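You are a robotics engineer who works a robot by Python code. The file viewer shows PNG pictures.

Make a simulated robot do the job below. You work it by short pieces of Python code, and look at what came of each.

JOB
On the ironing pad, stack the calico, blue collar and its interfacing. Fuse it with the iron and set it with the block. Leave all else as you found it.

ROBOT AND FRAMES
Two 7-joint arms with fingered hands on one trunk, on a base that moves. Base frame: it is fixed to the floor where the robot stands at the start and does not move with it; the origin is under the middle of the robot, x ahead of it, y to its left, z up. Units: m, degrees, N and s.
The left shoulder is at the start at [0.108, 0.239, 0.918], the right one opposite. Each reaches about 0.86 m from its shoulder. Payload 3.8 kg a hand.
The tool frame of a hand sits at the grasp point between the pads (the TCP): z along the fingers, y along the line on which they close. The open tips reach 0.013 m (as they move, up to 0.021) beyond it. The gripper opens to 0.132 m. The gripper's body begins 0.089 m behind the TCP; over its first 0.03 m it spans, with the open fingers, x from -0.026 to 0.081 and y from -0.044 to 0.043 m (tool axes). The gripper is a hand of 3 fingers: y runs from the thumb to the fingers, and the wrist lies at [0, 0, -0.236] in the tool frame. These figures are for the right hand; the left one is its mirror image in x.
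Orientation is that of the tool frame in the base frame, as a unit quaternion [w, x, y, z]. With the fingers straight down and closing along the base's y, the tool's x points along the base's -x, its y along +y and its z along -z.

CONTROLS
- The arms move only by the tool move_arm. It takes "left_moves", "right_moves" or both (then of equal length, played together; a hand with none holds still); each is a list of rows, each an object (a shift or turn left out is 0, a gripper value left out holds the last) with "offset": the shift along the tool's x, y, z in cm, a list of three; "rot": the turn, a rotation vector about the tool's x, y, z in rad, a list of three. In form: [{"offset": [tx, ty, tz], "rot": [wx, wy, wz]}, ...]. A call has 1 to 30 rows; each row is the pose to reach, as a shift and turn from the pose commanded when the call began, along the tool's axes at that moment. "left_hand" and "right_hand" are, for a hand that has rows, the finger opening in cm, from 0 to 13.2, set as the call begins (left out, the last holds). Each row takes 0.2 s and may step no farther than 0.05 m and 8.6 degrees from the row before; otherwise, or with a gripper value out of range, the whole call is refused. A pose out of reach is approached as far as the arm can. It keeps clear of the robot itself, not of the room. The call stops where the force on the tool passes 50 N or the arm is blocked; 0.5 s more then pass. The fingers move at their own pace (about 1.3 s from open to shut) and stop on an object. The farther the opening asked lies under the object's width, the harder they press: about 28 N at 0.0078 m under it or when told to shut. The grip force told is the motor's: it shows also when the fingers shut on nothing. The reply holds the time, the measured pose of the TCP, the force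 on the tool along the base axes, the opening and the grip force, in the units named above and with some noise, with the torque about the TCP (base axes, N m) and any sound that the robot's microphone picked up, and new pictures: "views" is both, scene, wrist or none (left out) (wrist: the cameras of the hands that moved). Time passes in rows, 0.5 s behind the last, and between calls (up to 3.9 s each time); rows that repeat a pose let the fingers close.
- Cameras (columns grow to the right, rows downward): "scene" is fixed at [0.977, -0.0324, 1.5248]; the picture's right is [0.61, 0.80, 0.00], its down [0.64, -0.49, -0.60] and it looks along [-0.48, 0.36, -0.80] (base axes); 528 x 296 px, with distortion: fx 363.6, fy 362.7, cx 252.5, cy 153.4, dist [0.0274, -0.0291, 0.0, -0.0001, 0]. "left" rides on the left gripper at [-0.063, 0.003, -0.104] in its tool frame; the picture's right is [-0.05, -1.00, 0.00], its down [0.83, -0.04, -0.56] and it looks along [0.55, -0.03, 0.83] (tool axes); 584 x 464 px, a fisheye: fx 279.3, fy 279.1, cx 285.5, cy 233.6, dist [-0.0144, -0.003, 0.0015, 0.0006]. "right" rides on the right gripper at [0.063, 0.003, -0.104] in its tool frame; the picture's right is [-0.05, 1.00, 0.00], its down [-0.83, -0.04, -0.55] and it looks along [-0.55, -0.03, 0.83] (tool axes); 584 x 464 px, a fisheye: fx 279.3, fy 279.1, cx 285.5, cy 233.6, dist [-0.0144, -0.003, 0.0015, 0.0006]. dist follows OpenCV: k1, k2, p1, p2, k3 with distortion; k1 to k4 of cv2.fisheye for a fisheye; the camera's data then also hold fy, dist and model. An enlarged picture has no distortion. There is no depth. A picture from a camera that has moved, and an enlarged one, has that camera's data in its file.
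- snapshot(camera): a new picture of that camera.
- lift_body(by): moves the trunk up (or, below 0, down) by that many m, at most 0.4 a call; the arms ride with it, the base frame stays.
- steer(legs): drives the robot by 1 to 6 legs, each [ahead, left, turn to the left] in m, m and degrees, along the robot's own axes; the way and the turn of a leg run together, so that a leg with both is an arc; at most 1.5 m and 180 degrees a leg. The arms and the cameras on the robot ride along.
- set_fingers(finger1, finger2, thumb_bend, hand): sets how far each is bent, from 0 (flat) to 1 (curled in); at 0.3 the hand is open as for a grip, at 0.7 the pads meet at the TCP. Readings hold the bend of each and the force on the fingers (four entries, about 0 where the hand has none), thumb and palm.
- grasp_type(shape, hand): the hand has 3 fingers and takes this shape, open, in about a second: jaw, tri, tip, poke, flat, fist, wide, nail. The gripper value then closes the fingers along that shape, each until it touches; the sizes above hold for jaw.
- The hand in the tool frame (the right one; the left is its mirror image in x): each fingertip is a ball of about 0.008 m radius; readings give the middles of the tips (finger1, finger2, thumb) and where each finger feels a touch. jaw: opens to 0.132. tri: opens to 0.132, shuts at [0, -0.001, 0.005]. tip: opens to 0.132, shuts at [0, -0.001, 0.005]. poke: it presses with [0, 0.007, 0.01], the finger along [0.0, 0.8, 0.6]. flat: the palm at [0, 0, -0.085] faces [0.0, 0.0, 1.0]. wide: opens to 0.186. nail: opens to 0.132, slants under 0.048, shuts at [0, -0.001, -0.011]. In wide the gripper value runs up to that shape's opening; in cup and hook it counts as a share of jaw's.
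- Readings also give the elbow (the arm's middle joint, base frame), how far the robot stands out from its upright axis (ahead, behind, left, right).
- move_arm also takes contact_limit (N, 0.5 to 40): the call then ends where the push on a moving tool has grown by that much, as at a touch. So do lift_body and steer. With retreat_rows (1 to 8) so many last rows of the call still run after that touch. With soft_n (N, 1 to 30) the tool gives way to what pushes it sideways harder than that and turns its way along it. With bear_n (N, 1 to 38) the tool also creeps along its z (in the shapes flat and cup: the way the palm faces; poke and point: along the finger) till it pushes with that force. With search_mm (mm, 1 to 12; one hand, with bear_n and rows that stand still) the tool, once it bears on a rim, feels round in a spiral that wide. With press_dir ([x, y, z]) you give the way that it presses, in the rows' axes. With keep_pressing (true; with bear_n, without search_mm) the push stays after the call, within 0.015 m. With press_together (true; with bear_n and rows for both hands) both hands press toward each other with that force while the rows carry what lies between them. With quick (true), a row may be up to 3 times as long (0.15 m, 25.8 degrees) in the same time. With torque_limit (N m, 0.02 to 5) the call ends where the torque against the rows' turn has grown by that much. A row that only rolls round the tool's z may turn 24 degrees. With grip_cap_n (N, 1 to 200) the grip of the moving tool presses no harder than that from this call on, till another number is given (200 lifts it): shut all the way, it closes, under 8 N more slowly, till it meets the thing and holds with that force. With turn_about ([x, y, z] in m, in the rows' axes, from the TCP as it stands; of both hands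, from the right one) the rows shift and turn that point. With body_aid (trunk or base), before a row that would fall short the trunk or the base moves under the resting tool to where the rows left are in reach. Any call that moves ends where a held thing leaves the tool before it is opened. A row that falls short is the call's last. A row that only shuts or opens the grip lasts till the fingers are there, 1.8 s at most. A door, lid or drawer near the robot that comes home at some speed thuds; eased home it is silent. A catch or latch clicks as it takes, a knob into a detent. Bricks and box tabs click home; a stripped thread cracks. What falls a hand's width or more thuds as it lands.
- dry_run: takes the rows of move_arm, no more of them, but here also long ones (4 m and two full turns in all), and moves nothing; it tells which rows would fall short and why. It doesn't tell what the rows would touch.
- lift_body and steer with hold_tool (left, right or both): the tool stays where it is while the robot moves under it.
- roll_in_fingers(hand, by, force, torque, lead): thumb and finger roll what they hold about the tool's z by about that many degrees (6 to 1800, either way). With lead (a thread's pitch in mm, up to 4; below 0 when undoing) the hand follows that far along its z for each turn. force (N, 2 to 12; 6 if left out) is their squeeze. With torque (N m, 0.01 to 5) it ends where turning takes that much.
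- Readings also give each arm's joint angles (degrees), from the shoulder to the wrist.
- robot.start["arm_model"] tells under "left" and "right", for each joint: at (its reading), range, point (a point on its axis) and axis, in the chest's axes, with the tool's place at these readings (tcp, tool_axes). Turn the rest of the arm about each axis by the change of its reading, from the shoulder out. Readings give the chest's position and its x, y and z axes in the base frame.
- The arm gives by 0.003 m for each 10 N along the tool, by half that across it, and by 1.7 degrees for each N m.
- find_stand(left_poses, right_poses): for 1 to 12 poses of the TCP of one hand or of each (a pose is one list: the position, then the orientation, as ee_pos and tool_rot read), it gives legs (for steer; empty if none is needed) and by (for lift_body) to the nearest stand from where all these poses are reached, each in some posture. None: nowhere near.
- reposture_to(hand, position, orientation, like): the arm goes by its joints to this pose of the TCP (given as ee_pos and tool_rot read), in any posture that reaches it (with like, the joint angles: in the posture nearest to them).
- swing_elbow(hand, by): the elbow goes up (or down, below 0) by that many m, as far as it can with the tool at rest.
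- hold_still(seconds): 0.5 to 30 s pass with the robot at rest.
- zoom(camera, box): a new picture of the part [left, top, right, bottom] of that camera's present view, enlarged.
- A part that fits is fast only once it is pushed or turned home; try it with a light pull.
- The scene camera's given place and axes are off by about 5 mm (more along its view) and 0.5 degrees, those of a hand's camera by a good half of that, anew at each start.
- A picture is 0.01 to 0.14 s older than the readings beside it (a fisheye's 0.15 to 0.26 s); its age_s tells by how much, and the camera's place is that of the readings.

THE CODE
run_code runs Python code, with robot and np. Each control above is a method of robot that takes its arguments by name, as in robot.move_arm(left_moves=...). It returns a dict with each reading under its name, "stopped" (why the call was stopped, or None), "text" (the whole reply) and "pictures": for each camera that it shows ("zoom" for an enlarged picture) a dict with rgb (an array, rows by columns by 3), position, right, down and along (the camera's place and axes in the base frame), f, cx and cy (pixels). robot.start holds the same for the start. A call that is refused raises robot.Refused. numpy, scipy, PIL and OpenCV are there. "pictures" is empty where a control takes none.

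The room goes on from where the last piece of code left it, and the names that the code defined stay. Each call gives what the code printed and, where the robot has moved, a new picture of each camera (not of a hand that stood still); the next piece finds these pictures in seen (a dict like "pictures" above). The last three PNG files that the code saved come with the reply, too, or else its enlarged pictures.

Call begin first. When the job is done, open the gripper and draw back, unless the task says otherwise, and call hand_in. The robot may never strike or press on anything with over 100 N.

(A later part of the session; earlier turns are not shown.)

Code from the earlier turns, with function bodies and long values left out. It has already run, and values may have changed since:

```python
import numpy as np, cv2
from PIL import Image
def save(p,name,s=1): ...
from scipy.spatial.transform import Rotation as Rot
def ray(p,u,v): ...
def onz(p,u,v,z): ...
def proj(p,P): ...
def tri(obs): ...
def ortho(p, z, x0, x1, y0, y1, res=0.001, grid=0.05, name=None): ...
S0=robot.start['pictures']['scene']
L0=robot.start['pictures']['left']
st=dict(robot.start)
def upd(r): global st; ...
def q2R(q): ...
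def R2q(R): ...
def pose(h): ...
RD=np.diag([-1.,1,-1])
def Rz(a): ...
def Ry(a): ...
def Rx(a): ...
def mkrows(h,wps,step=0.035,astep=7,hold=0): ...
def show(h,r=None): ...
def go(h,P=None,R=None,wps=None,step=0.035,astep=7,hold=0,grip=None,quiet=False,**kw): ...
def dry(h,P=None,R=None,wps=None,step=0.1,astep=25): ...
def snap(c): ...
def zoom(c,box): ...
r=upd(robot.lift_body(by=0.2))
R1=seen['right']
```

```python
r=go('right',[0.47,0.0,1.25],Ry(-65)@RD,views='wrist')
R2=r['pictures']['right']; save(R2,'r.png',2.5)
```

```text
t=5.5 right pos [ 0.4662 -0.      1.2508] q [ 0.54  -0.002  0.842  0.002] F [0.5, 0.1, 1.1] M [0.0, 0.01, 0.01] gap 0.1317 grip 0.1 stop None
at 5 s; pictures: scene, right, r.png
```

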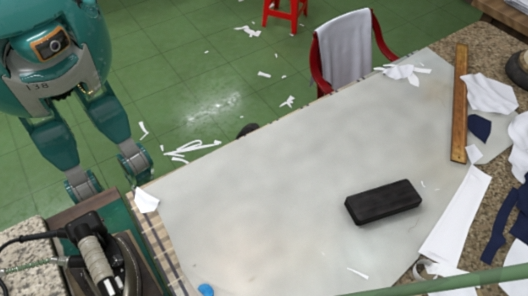

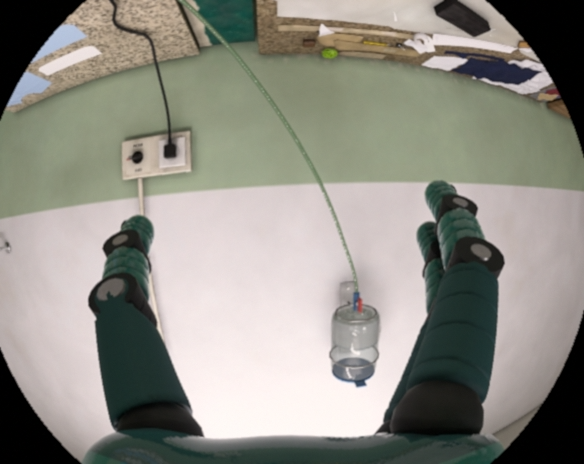

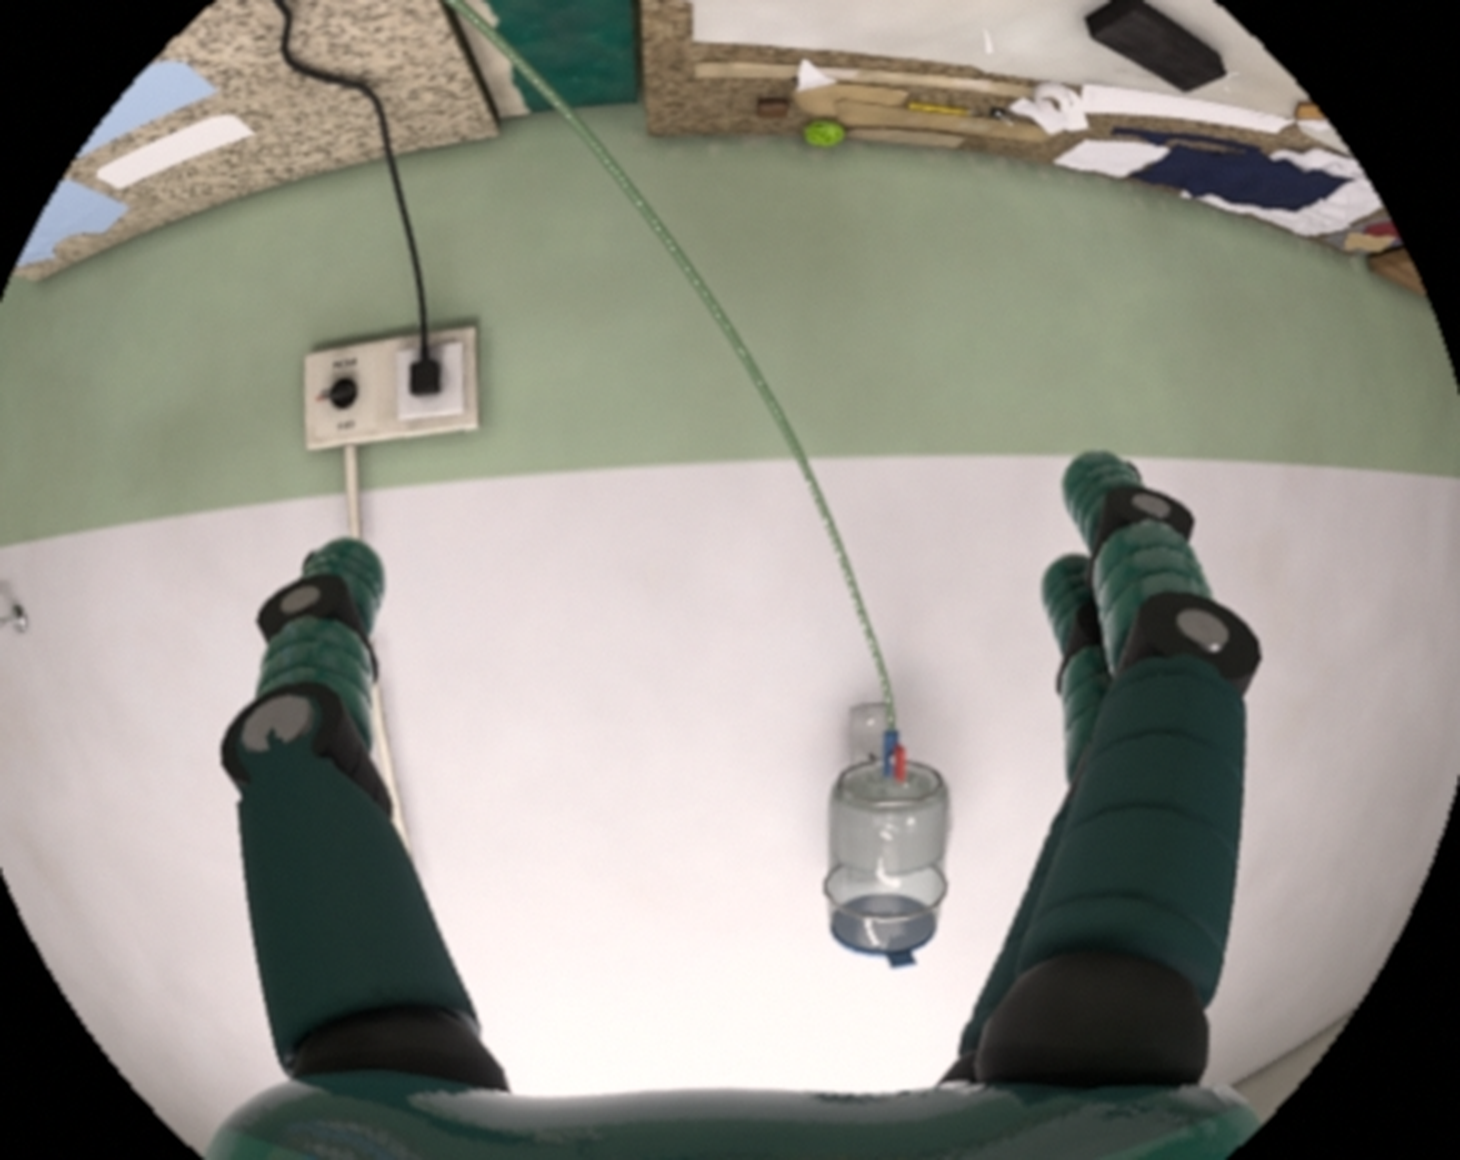

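```python
z=zoom('right',[115,115,200,195]); Image.fromarray(z['rgb'][::-1,::-1]).resize((1168,1168),Image.LANCZOS).save('z1.png')
z=zoom('right',[320,270,400,400]); Image.fromarray(z['rgb'][::-1,::-1]).save('z2.png')
```

```text
at 5 s; pictures: z1.png, z2.png
```

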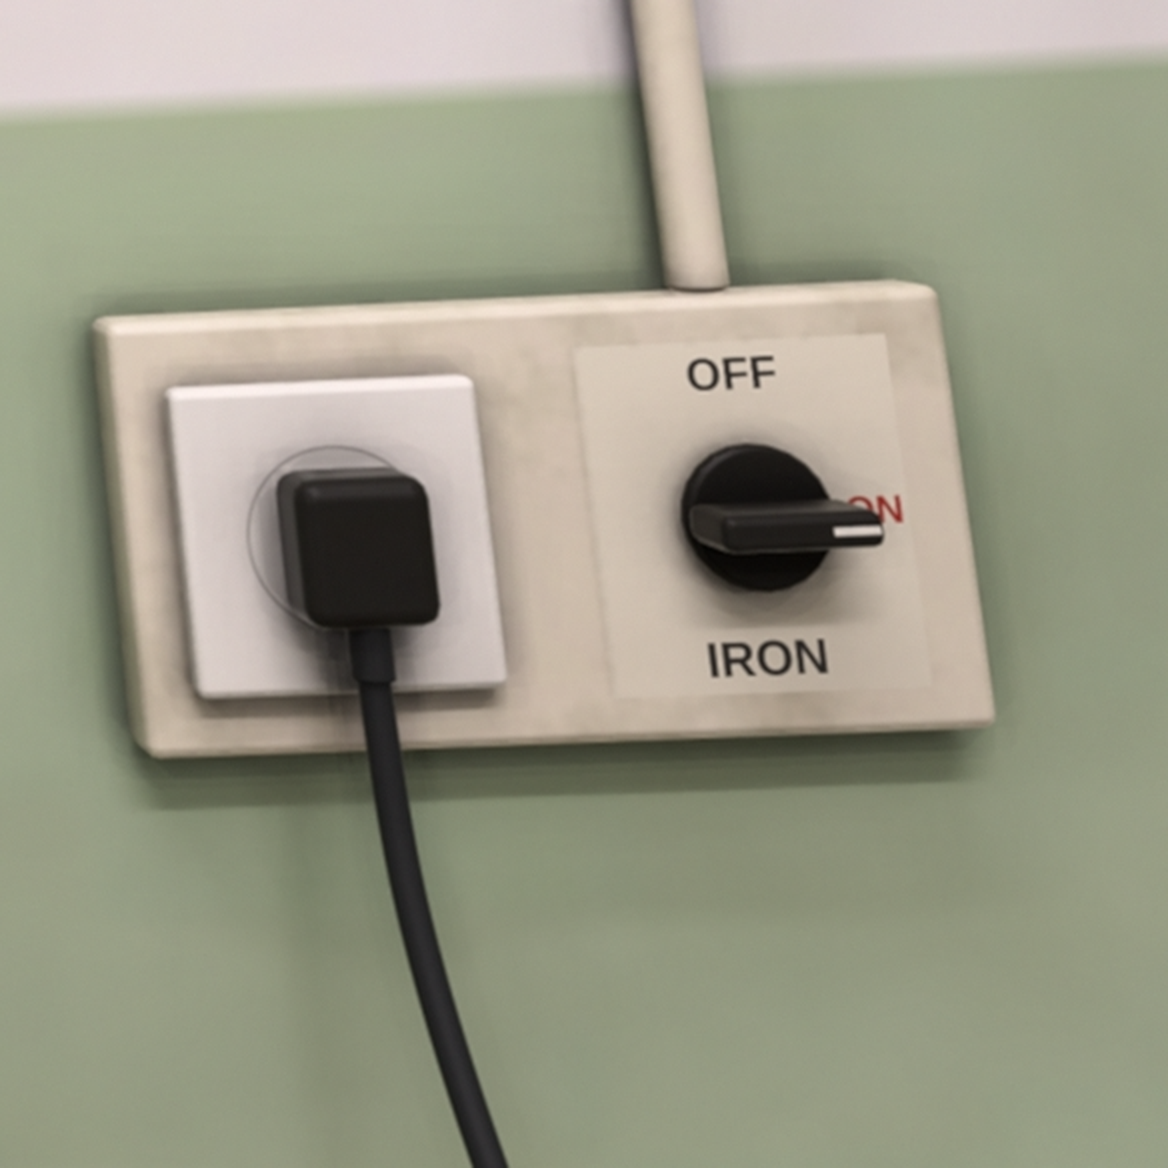

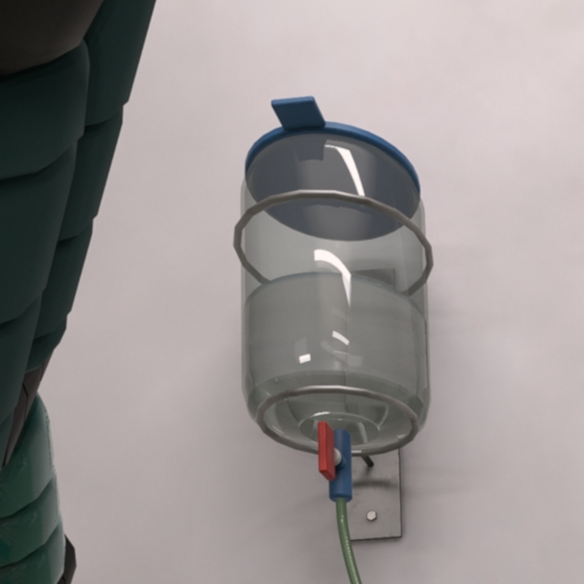

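```python
wps=[([0.42,-0.25,1.2],Ry(-10)@RD),([0.42,-0.5,1.12],RD)]
dry('right',wps=wps)
```

```text
every row is in reach
right fingertips at the last pose, as now bent (base frame): [[0.408, -0.426, 1.115], [0.432, -0.426, 1.115], [0.42, -0.575, 1.116]]
at 5 s; pictures: scene
```

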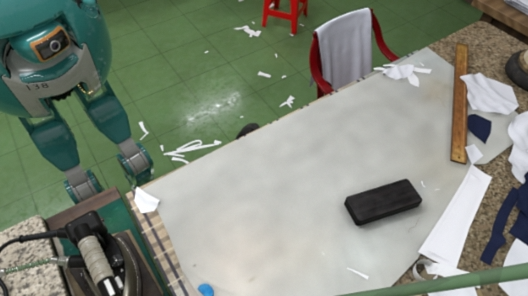

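```python
r=go('right',*wps[0],views='wrist',hold=1); R3=r['pictures']['right']
r=go('right',*wps[1],views='wrist',hold=1); R4=r['pictures']['right']
save(R3,'r3.png',2); save(R4,'r4.png',2)
print(st['right_joint angles'],st['right_elbow'])
```

```text
t=7.7 right pos [ 0.4234 -0.25    1.1996] q [0.087 0.002 0.996 0.   ] F [-0.7, -0.1, 1.1] M [-0.04, -0.01, -0.05] gap 0.1317 grip 0.1 stop None
t=9.8 right pos [ 0.4154 -0.5002  1.1198] q [0.001 0.    1.    0.003] F [0.2, -0.4, -1.0] M [0.02, 0.04, 0.01] gap 0.1317 grip 0.0 stop None
[113.0, 104.7, -70.5, 87.8, 106.8, -110.8, -77.5] [0.1419, -0.5327, 1.242]
at 10 s; pictures: scene, right, r3.png, r4.png
```

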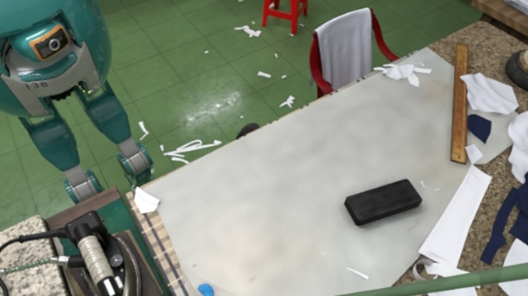

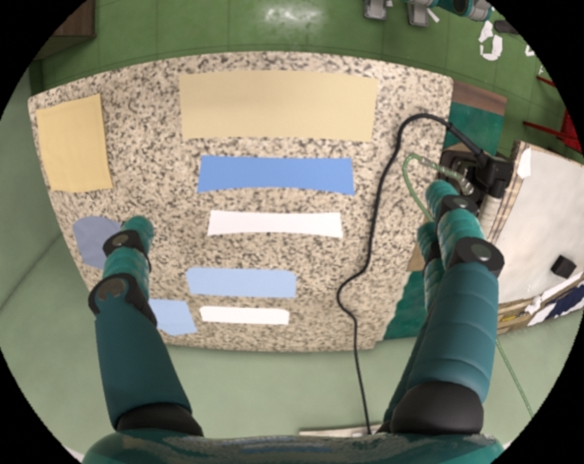

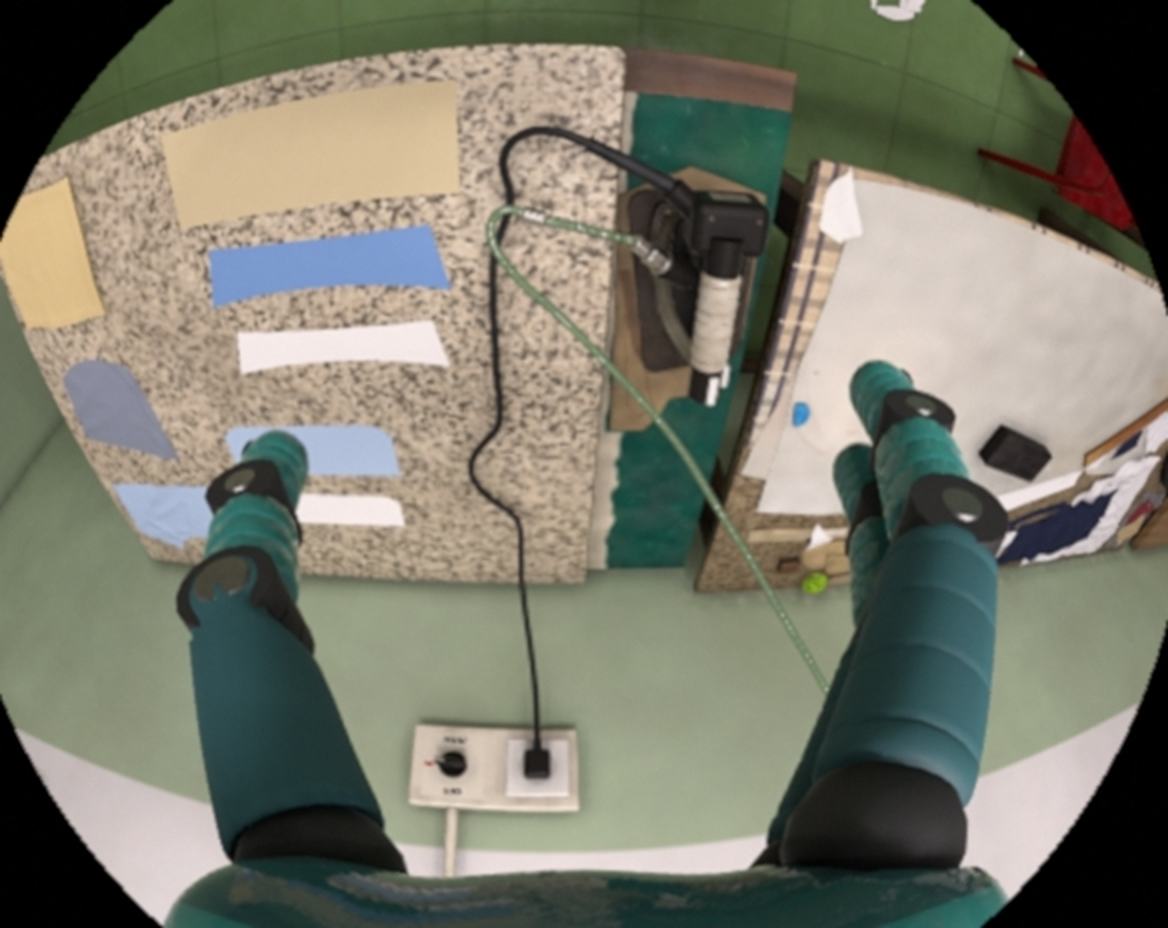

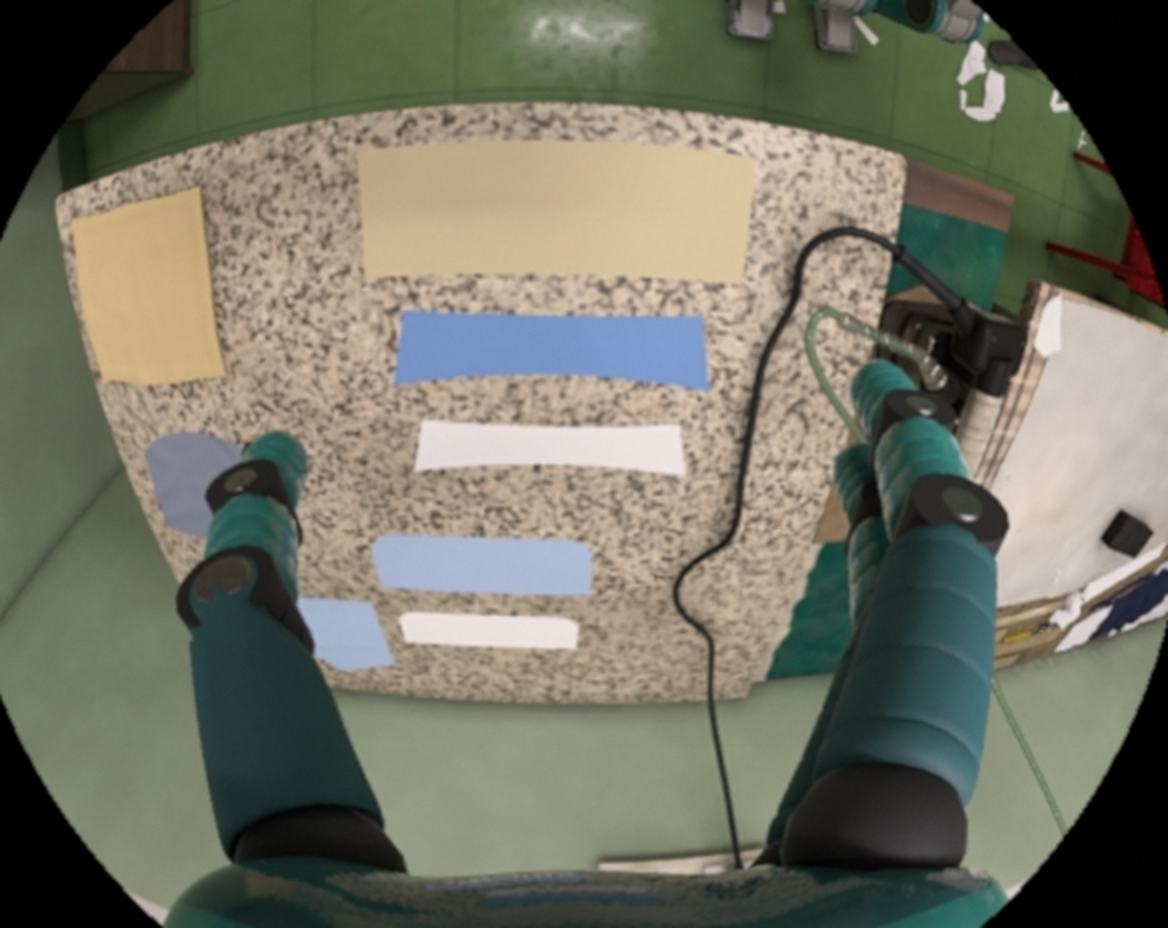

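```python
def h2(u): return u/2-.25
pairs={'cal NL':((457,82),(755,158)),'cal FL':((460,190),(743,284)),'cal NR':((162,135),(359,153)),'cal FR':((183,231),(366,280)),
'col NL':((430,225),(702,317)),'col FL':((451,289),(710,390)),'col NR':((210,251),(404,311)),'col FR':((214,307),(394,385)),
'int NL':((433,321),(681,426)),'int FL':((449,367),(686,476)),'int NR':((238,333),(422,421)),'int FR':((241,373),(414,472))}
for k,(a,b) in pairs.items():
    X,e=tri([(R3,h2(a[0]),h2(a[1])),(R4,h2(b[0]),h2(b[1]))]); print(k,np.round(X,4),e)
z=zoom('right',[170,55,390,255]); save(z,'z1.png',2); Z4=z
z=zoom('right',[20,80,130,200]); save(z,'z2.png',1.5)
z=zoom('right',[240,140,320,245]); save(z,'z3.png',2)
```

```text
cal NL [ 0.367  -0.3462  0.7636] [0.0007, 0.0007]
cal FL [ 0.4749 -0.3551  0.7708] [0.0013, 0.0013]
cal NR [ 0.3391 -0.6649  0.7747] [0.0032, 0.0032]
cal FR [ 0.452  -0.6754  0.7742] [0.0008, 0.0008]
col NL [ 0.5066 -0.3901  0.7693] [0.0004, 0.0004]
col FL [ 0.5773 -0.3795  0.7723] [0.0004, 0.0004]
col NR [ 0.4836 -0.6448  0.777 ] [0.0005, 0.0005]
col FR [ 0.5515 -0.6664  0.7787] [0.0008, 0.0008]
int NL [ 0.6129 -0.4053  0.7734] [0.0003, 0.0003]
int FL [ 0.67   -0.3975  0.776 ] [0.0008, 0.0008]
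int NR [ 0.5911 -0.6468  0.7782] [0.0006, 0.0006]
int FR [ 0.6455 -0.6653  0.7807] [0.0011, 0.0011]
at 10 s; pictures: z1.png, z2.png, z3.png
```

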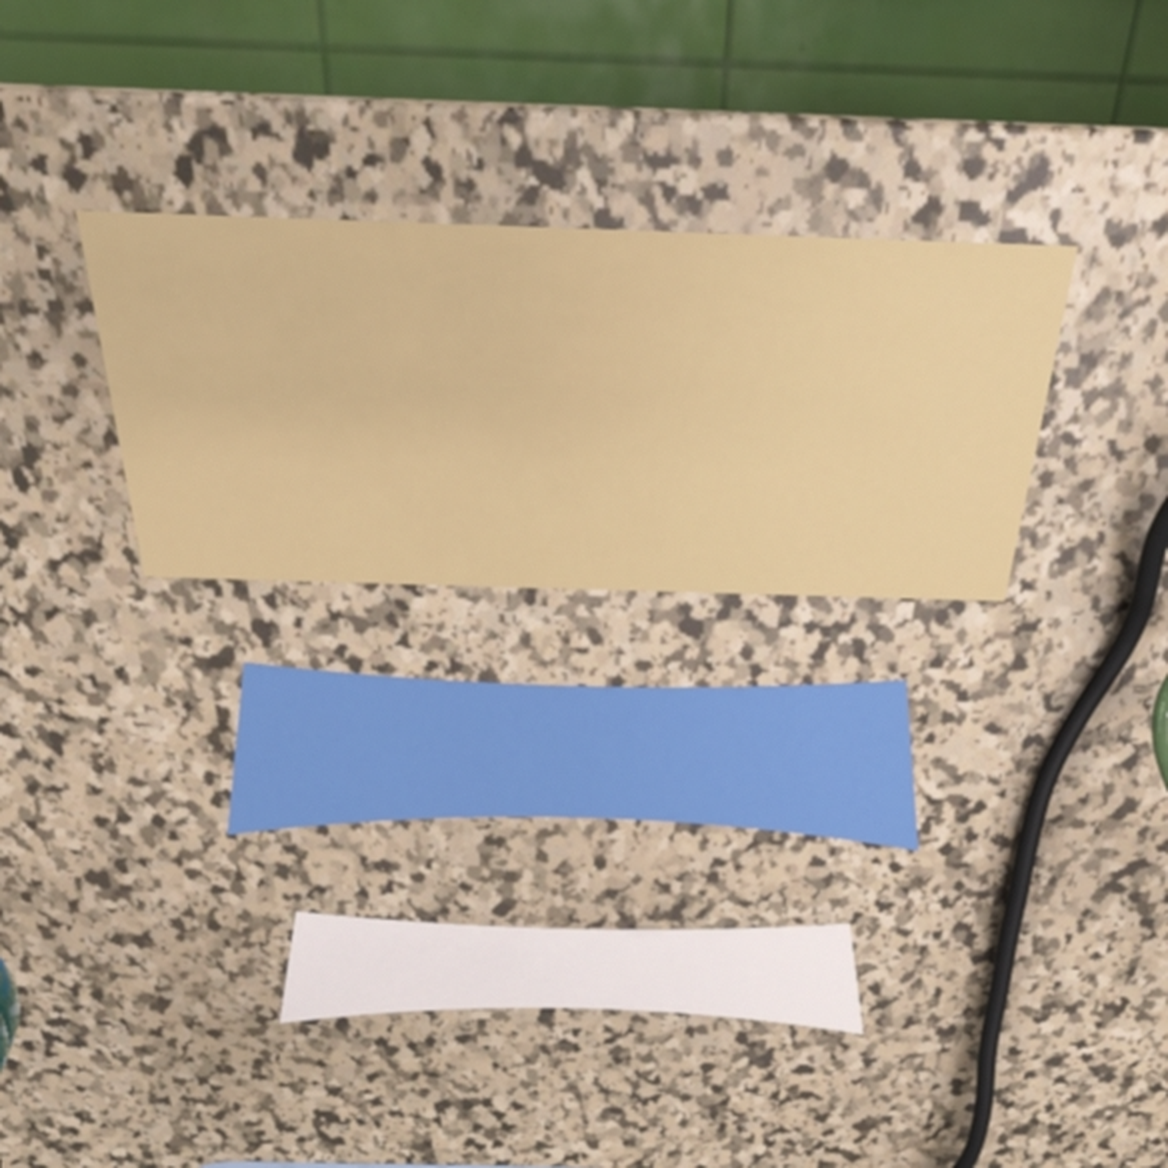

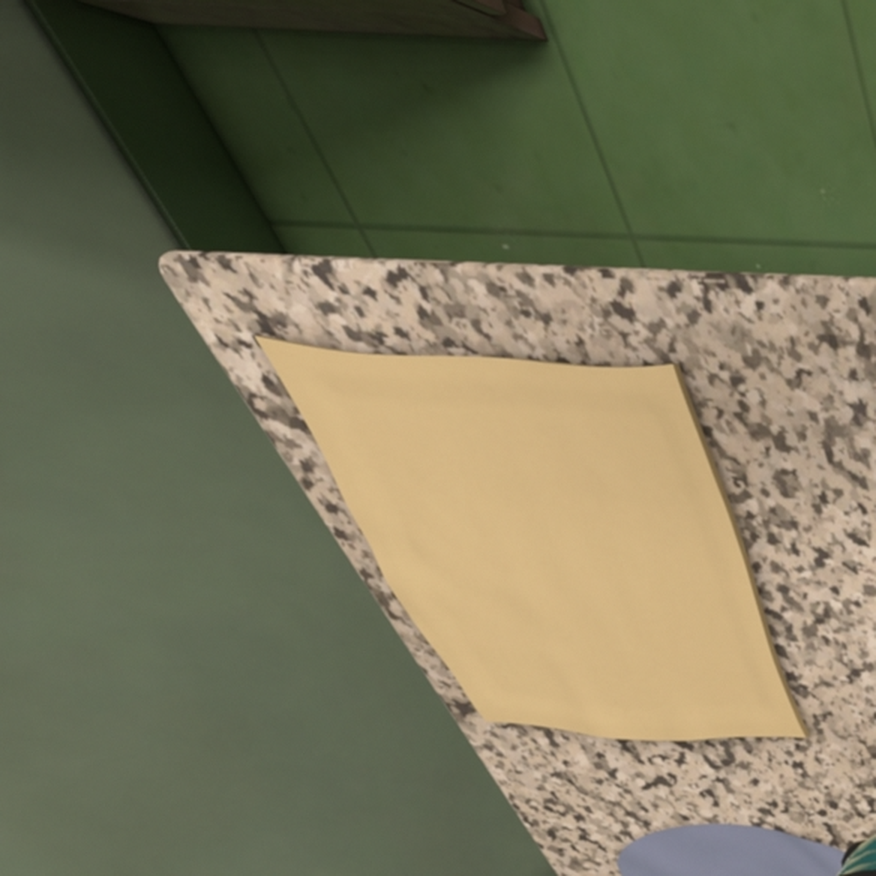

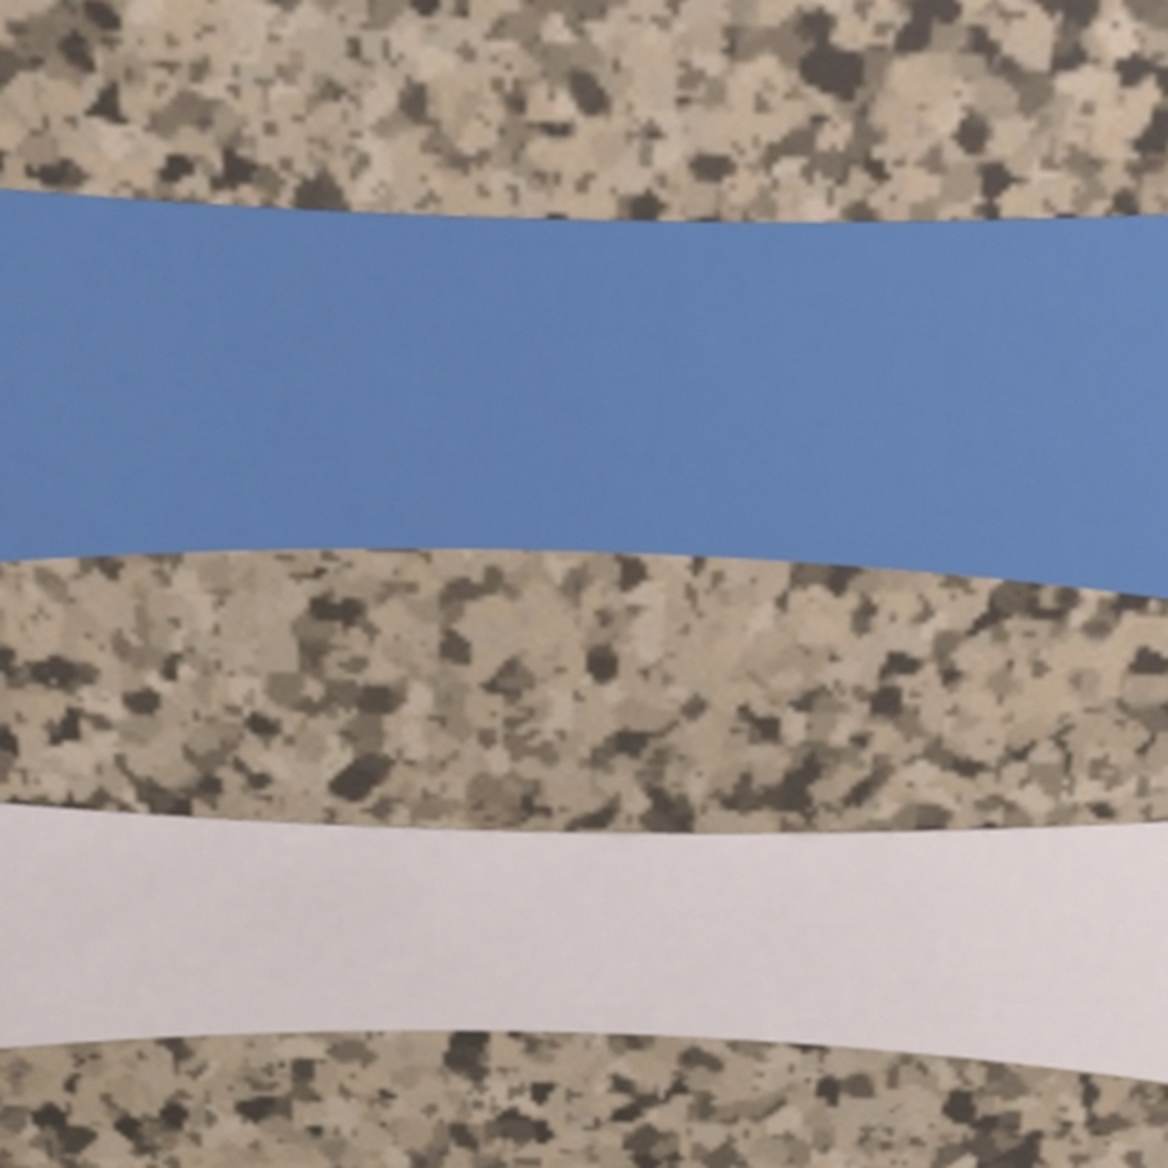

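```python
ortho(S0,0.784,0.35,1.2,-0.15,1.1,res=0.001,name='o1.png')
ortho(L0,0.0,-0.6,0.9,-0.7,1.2,res=0.002,grid=0.1,name='o2.png')
ortho(Z4,0.775,0.28,0.72,-0.72,-0.3,res=0.0004,name='o3.png')
```

```text
at 10 s; pictures: o1.png, o2.png, o3.png
```

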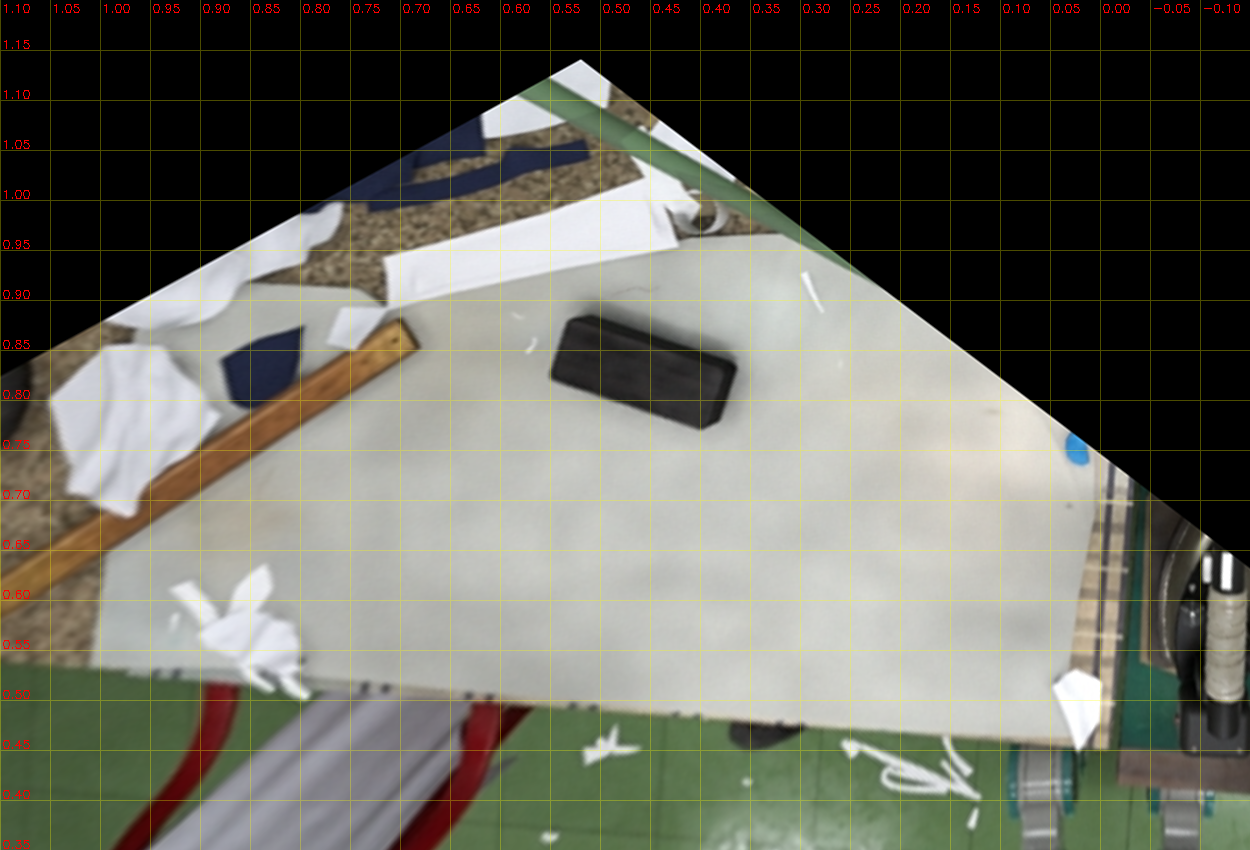

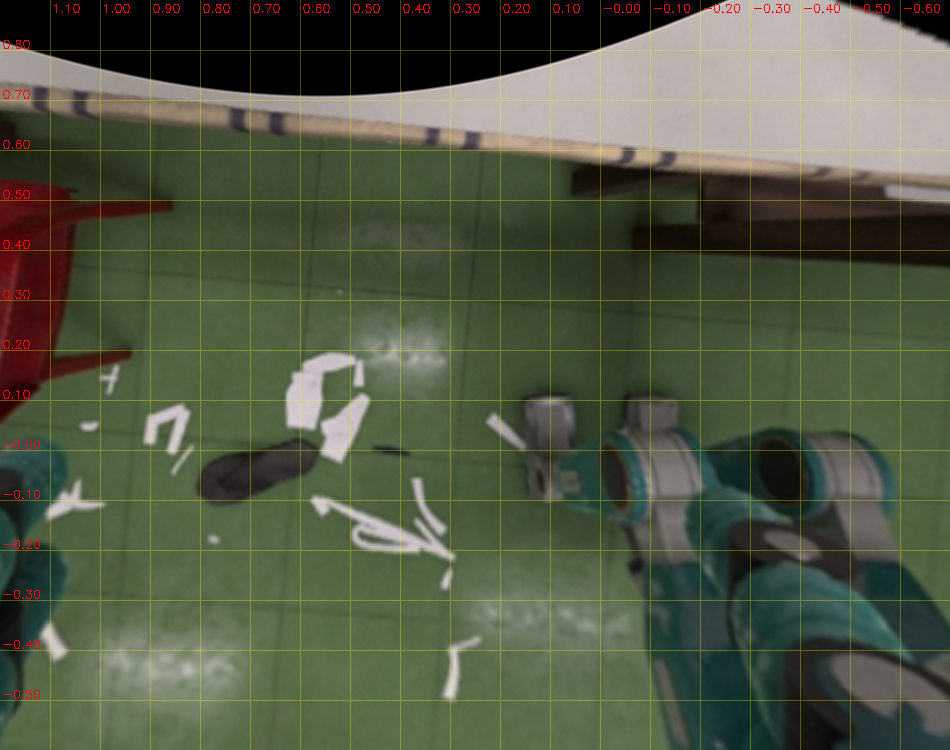

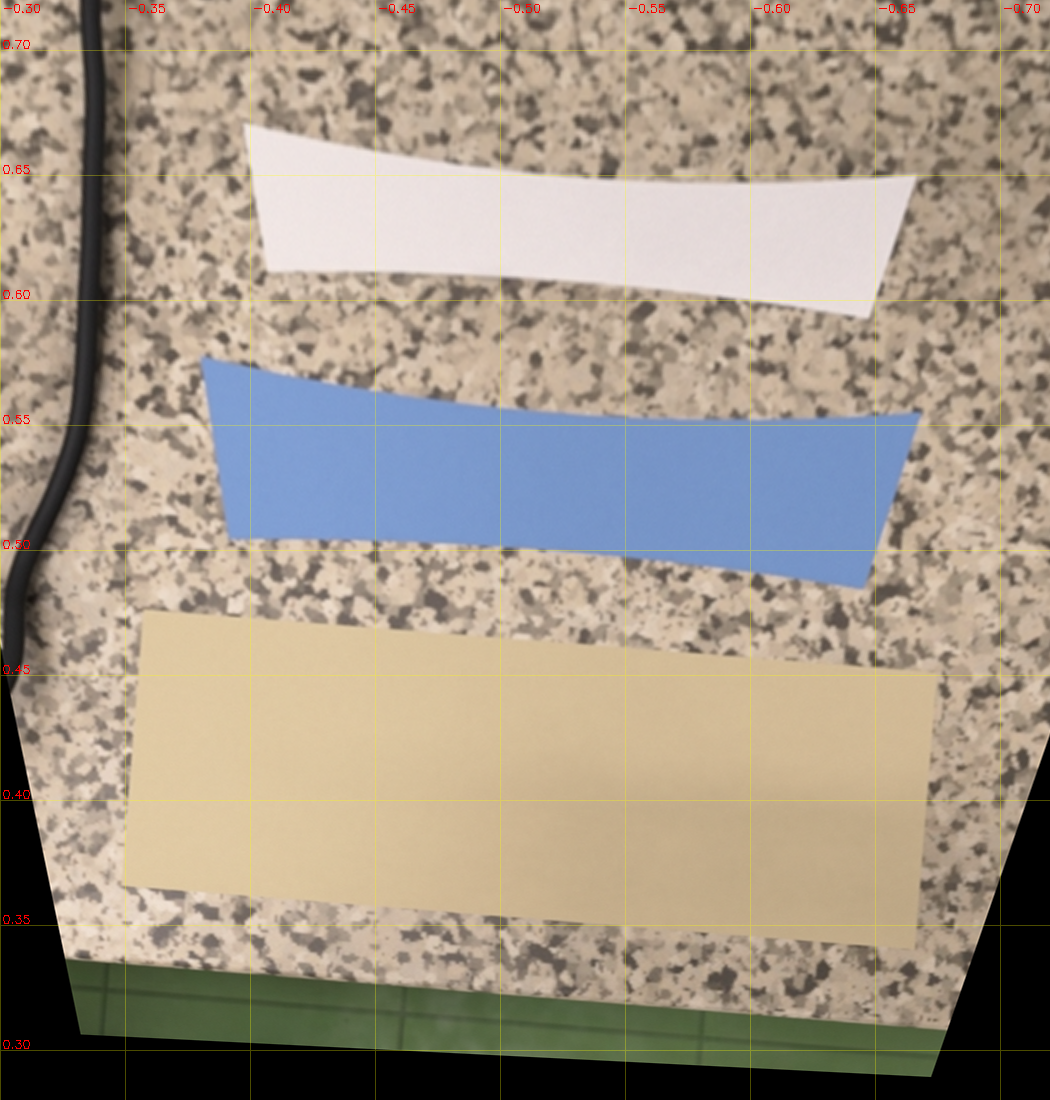

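```python
def setgrip(h,g,n=1,**kw):
    return upd(robot.move_arm(**{h+'_moves':[{}]*n,h+'_hand':g},**kw))
for g in [6,4,3,2,1,0]:
    r=setgrip('right',g); print(g,st['right_finger_gap'],st['right_grasp_force'],st['right_fingertips'])
r=upd(robot.grasp_type(shape='tip',hand='right'))
for g in [6,4,3,2,1,0]:
    r=setgrip('right',g); print(g,st['right_finger_gap'],st['right_grasp_force'],st['right_fingertips'])
save(snap('right'),'tip.png',1.5)
r=upd(robot.grasp_type(shape='jaw',hand='right'))
print('cabinet foot',onz(R4,95,37,0),'wall base',onz(R4,33,97,0), 'counter corner',onz(R4,29,99,0.775))
# hose: match R3 points with the curve in R1
c1=np.array([(97,178),(103,192),(125,213),(160,250),(190,287),(215,325),(235,358),(258,396),(280,433)],float)
c1=np.concatenate([np.linspace(c1[i],c1[i+1],20) for i in range(len(c1)-1)])
for u,v in [(492,240),(520,282),(570,327),(620,378),(670,435),(720,510),(770,592),(825,690)]:
    best=min([(tri([(R3,h2(u),h2(v)),(R1,a,b)])) for a,b in c1],key=lambda t:t[1][0]); print('hose',np.round(best[0],3),best[1])
```

```text
6 0.0595 0.0 [[0.0117, 0.0382, 0.0055], [-0.0121, 0.0377, 0.0048], [-0.0002, -0.0378, 0.0041]]
4 0.0389 0.0 [[0.012, 0.0262, 0.0047], [-0.0114, 0.0273, 0.005], [0.0002, -0.0287, 0.0036]]
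3 0.0299 0.0 [[0.0119, 0.0222, 0.0036], [-0.0122, 0.0221, 0.0036], [-0.0003, -0.0208, 0.0034]]
2 0.02 0.1 [[0.0118, 0.0138, 0.0032], [-0.0126, 0.0146, 0.003], [-0.0002, -0.0131, 0.0025]]
1 0.0108 0.1 [[0.0117, 0.0131, 0.0048], [-0.0121, 0.0126, 0.0047], [0.0, -0.0123, 0.0032]]
0 0.0002 27.3 [[0.0113, 0.0041, 0.0041], [-0.0123, 0.0042, 0.0041], [-0.0002, -0.005, 0.004]]
6 0.0518 0.1 [[0.0124, 0.0327, 0.0052], [-0.0117, 0.0333, 0.0052], [0.0003, -0.0352, 0.004]]
4 0.0401 0.1 [[0.0124, 0.0278, 0.005], [-0.0116, 0.0268, 0.0053], [-0.0004, -0.0297, 0.0045]]
3 0.0283 0.1 [[0.0114, 0.0218, 0.0045], [-0.0116, 0.022, 0.0052], [0.0005, -0.023, 0.0045]]
2 0.0205 0.1 [[0.0119, 0.0169, 0.0052], [-0.0126, 0.0172, 0.0056], [0.0002, -0.0171, 0.0032]]
1 0.0097 0.2 [[0.0119, 0.0129, 0.006], [-0.0122, 0.0128, 0.0063], [0.0, -0.0141, 0.0041]]
0 0.0 27.8 [[0.0115, 0.0018, 0.0045], [-0.0122, 0.0025, 0.0037], [-0.0006, -0.0037, 0.0027]]
cabinet foot [-1.12101872e-04 -1.38055742e+00  0.00000000e+00] wall base [ 0.16120785 -1.91950889  0.        ] counter corner [ 0.28252656 -1.03502243  0.775     ]
hose [ 0.51  -0.322  0.823] [0.0, 0.0]
hose [ 0.548 -0.301  0.835] [0.0004, 0.0004]
hose [ 0.593 -0.259  0.843] [0.0005, 0.0005]
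hose [ 0.644 -0.215  0.856] [0.0002, 0.0002]
hose [ 0.696 -0.168  0.882] [0.0001, 0.0001]
hose [ 0.762 -0.117  0.923] [0.0008, 0.0008]
hose [ 0.826 -0.064  0.986] [0.0006, 0.0006]
hose [ 8.960e-01 -1.000e-03  1.079e+00] [0.0008, 0.0008]
at 25 s; pictures: scene, tip.png
```

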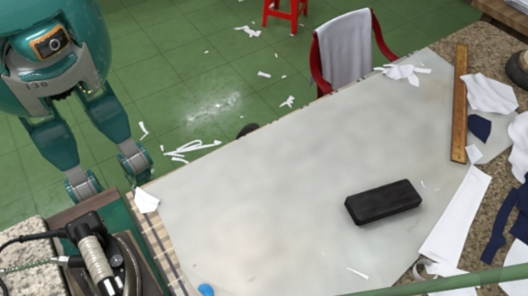

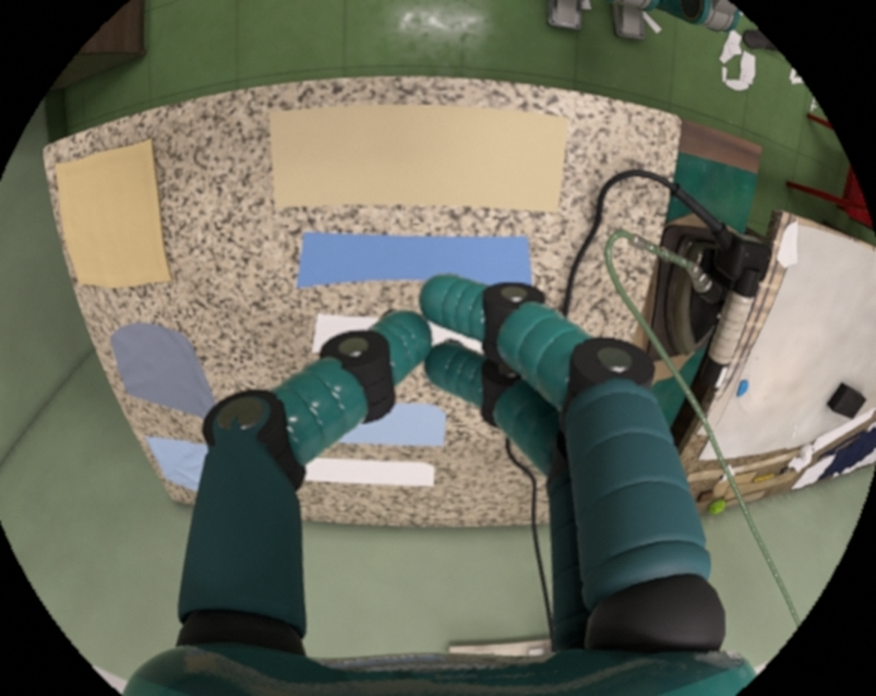

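```python
RL=Rz(180)@RD
print(robot.dry_run(left_moves=mkrows('left',[([0.42,0.25,1.10],Rz(-90)@RD),([0.42,0.13,1.08],Rz(-179.9)@RD)],0.1,25))['text'])
print(robot.dry_run(left_moves=mkrows('left',[([0.42,0.25,1.10],Rz(90)@RD),([0.42,0.13,1.08],Rz(179.9)@RD)],0.1,25))['text'])
print(robot.dry_run(left_moves=mkrows('left',[([0.42,0.13,1.08],RD)],0.1,25))['text'])
dry('right',[0.42,-0.13,1.08],RD)
```

```text
left hand would fall short: row 7, 8 (row 7: joint 2, 7 at its end (1 is at the shoulder); short by 0.015 m and 10.0 degrees; another posture of the arm reaches the last pose; with body_aid the robot looks for a place from which the rows are in reach)
left fingertips at the last pose, as now bent (base frame): [[0.408, 0.056, 1.074], [0.432, 0.056, 1.074], [0.42, 0.205, 1.075]]
left hand would fall short: row 7, 8 (row 7: joint 2 at its end (1 is at the shoulder); short by 0.006 m and 3.0 degrees; another posture of the arm reaches the last pose; with body_aid the robot looks for a place from which the rows are in reach)
left fingertips at the last pose, as now bent (base frame): [[0.408, 0.056, 1.074], [0.432, 0.056, 1.074], [0.42, 0.205, 1.075]]
left hand would fall short: row 4 (row 4: joint 2 at its end (1 is at the shoulder); short by 0.033 m and 0.0 degrees; another posture of the arm reaches the last pose; with body_aid the robot looks for a place from which the rows are in reach)
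left fingertips at the last pose, as now bent (base frame): [[0.432, 0.204, 1.074], [0.408, 0.204, 1.074], [0.42, 0.055, 1.075]]
every row is in reach
right fingertips at the last pose, as now bent (base frame): [[0.41, -0.064, 1.07], [0.434, -0.064, 1.07], [0.422, -0.199, 1.072]]
at 25 s; pictures: scene
```

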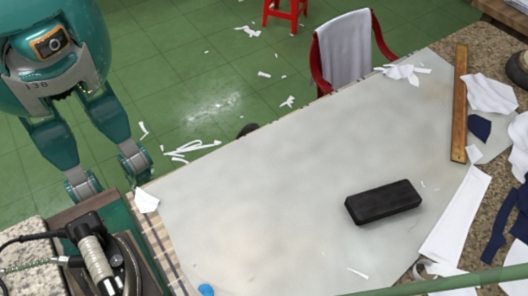

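```python
from scipy.optimize import least_squares
AM=robot.start['arm_model']
def chest(): return np.array(st['chest position']), np.array(st['chest axes']).T
def fk(h,q,pts=False):
    m=AM[h]; R=np.eye(3); t=np.zeros(3); J=[]
    for i in range(7):
        a=np.array(m['axis'][i]); a/=np.linalg.norm(a); p=np.array(m['point'][i])
        J.append(R@p+t)
        Ri=Rot.from_rotvec(a*np.radians(q[i]-m['at'][i])).as_matrix()
        t=t+R@(p-Ri@p); R=R@Ri
    P=R@np.array(m['tcp'])+t; Rt=R@np.array(m['tool_axes']).T
    return (P,Rt,np.array(J)) if pts else (P,Rt)
cp,cR=chest()
for h in('left','right'):
    P,Rt=fk(h,st[h+'_joint angles']); print(h,cR@P+cp,st[h+'_ee_pos']); print(np.round(cR@Rt,2))
def ik_all(h,P,R,ch=None,n=25,seed=0):
    cp,cR=ch or chest(); Pc=cR.T@(np.array(P)-cp); Rc=cR.T@R
    lo,hi=np.array(AM[h]['range']).T; mid=(lo+hi)/2; half=(hi-lo)/2; rs=np.random.RandomState(seed); out=[]
    def f(q):
        p,r=fk(h,q); return np.r_[(p-Pc)*100,Rot.from_matrix(r@Rc.T).as_rotvec()*30,0.15*((q-mid)/half)**3]
    for k in range(n):
        s=least_squares(f,lo+(hi-lo)*rs.uniform(.15,.85,7),bounds=(lo,hi),max_nfev=60)
        if np.linalg.norm(s.fun[:6])<0.15 and not any(np.abs(s.x-o[1]).max()<8 for o in out):
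            out.append((float(np.min(np.minimum(s.x-lo,hi-s.x))),s.x,cR@fk(h,s.x,True)[2][3]+cp))
    out.sort(key=lambda o:-o[0])
    return out
def pik(h,P,R,**k):
    for m,q,e in ik_all(h,P,R,**k): print('  ',h,'margin %.0f'%m,np.round(q),'elbow',np.round(e,2))
for z in(1.0,0.79):
  for nm,h,P,R in [('L RD','left',[0.47,0.12,z],RD),('L 180','left',[0.47,0.12,z],RL),('R RD','right',[0.47,-0.12,z],RD)]:
    print(nm,z); pik(h,P,R,n=12)
```

```text
left [0.3667227  0.46309223 1.15688964] [0.3664, 0.4624, 1.158]
[[-1.  0.  0.]
 [ 0.  1. -0.]
 [-0. -0. -1.]]
right [ 0.41663413 -0.50005955  1.11950111] [0.4153, -0.5005, 1.1196]
[[-1. -0.  0.]
 [-0.  1.  0.]
 [-0.  0. -1.]]
L RD 1.0
   left margin 37 [132.  60. -99. 104. -66.  78. -25.] elbow [0.32 0.38 1.29]
   left margin 31 [124.  61. -88. 104. -70.  84. -22.] elbow [0.33 0.38 1.26]
   left margin 21 [ 140.   59. -111.  104.  120.  -71.  151.] elbow [0.31 0.36 1.32]
   left margin 15 [127.  61. -93. 104. 112. -81. 157.] elbow [0.33 0.38 1.27]
   left margin 0 [ 162.  -23.  146.  103. -112.  -79.   55.] elbow [ 0.21 -0.03  1.28]
L 180 1.0
   left margin 29 [121.  61. -85. 104. 108. -86. -22.] elbow [0.33 0.39 1.25]
   left margin 16 [130.  61. -97. 104. -66.  79. 156.] elbow [0.32 0.38 1.28]
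   left margin 0 [162. -23. 146. 103.  68.  79.  55.] elbow [ 0.21 -0.03  1.28]
   left margin 0 [ 162.  -23.  146.  103. -112.  -79. -125.] elbow [ 0.21 -0.03  1.28]
R RD 1.0
   right margin 28 [120.  61. -83. 104. 108. -87. -21.] elbow [ 0.33 -0.39  1.24]
   right margin 16 [130.  61. -97. 104. -66.  79. 156.] elbow [ 0.32 -0.38  1.28]
   right margin 0 [162. -23. 146. 103.  68.  79.  55.] elbow [0.21 0.03 1.28]
   right margin 0 [ 162.  -23.  146.  103. -112.  -79. -125.] elbow [0.21 0.03 1.28]
L RD 0.79
   left margin 41 [ 99.  53. -91. 103. -94.  70. -17.] elbow [0.36 0.38 1.13]
   left margin 38 [ 92.  52. -81. 103. -98.  77. -18.] elbow [0.35 0.39 1.1 ]
   left margin 14 [ 76.  47. -59. 103.  71. -93. 158.] elbow [0.33 0.39 1.02]
   left margin 12 [ 124.   45. -125.  102.  105.  -45.  160.] elbow [0.37 0.31 1.23]
L 180 0.79
   left margin 36 [ 91.  52. -79. 103.  80. -79. -18.] elbow [0.35 0.39 1.09]
   left margin 30 [ 84.  50. -70. 103.  76. -85. -20.] elbow [0.34 0.39 1.06]
   left margin 23 [ 77.  47. -60. 103.  72. -92. -22.] elbow [0.33 0.39 1.03]
   left margin 15 [  75.   46.  -57.  103. -111.   95.  157.] elbow [0.33 0.38 1.01]
   left margin 10 [ 95.  52. -85. 103. -97.  74. 162.] elbow [0.36 0.38 1.11]
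R RD 0.79
   right margin 41 [ 96.  53. -86. 103.  84. -73. -18.] elbow [ 0.36 -0.38  1.12]
   right margin 36 [ 90.  52. -78. 103.  80. -79. -18.] elbow [ 0.35 -0.39  1.09]
   right margin 26 [ 80.  49. -64. 103.  74. -89. -21.] elbow [ 0.34 -0.39  1.04]
   right margin 14 [  77.   47.  -60.  103. -109.   92.  158.] elbow [ 0.33 -0.39  1.03]
   right margin 10 [ 95.  53. -85. 103. -97.  74. 162.] elbow [ 0.36 -0.38  1.11]
at 25 s; pictures: none, as the robot has not moved
```

```python
r=upd(robot.reposture_to(hand='left',position=[0.42,0.28,1.10],orientation=R2q(RL),like=[130,70,-85,104,108,-86,-35])); show('left',r); print(st['left_joint angles'])
r=go('right',[0.42,-0.14,1.08],RD); print(st['right_joint angles'])
r=go('left',[0.42,0.14,1.08],RL); print(st['left_joint angles'])
print(st['stands out'],st['robot x, y, heading'],st['trunk travel left (down, up)'])
```

```text
t=30.5 left pos [0.4192 0.2811 1.1013] q [0. 1. 0. 0.] F [-0.2, -0.1, 0.6] M [-0.02, -0.01, -0.01] gap 0.1319 grip 0.0 stop None
[136.0, 88.7, -91.4, 110.4, 118.1, -97.3, -40.0]
t=33.3 right pos [ 0.4218 -0.1395  1.0778] q [ 0.001  0.001  1.    -0.003] F [-0.6, 0.0, 0.1] M [0.03, 0.01, 0.0] gap 0.1305 grip 0.0 stop None
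[120.8, 66.4, -70.4, 110.2, 113.6, -98.3, -16.6]
t=34.7 left pos [0.4196 0.1407 1.0806] q [-0.001  1.     0.001  0.   ] F [-0.2, 0.2, 1.2] M [0.01, -0.02, 0.01] gap 0.1319 grip 0.1 stop None
[136.0, 68.5, -89.9, 110.4, 120.0, -88.7, -21.6]
[0.468, 0.28, 0.476, 0.472] [0.0022, -0.0012, -0.1] [-0.427, 0.055]
at 35 s; pictures: scene, right, left
```

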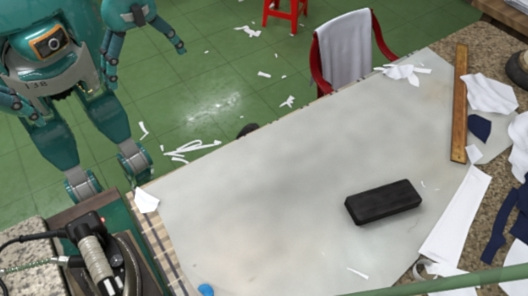

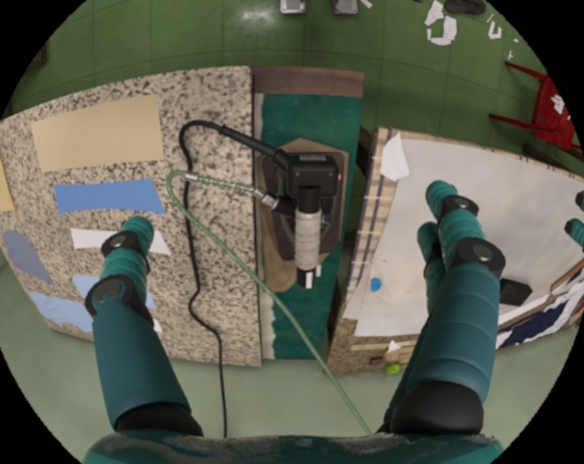

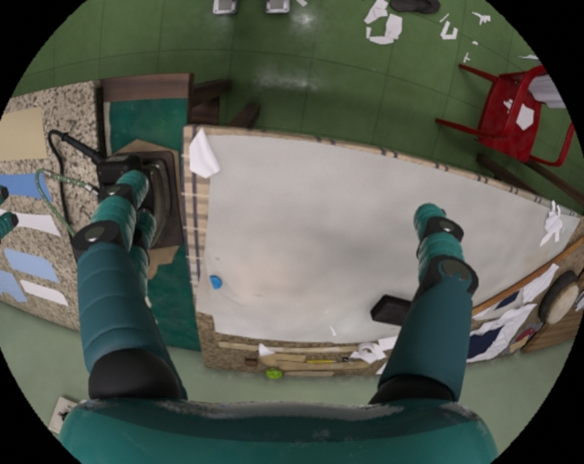

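```python
R5=seen['right']; L5=seen['left']
ZI_r=zoom('right',[250,125,370,300]); save(ZI_r,'z1.png',2)
ZI_s=zoom('scene',[0,180,170,296]); save(ZI_s,'z2.png',2)
ZB_s=zoom('scene',[330,165,440,240]); save(ZB_s,'z3.png',2)
ZI_l=zoom('left',[80,120,210,280])
```

```text
at 35 s; pictures: z1.png, z2.png, z3.png
```

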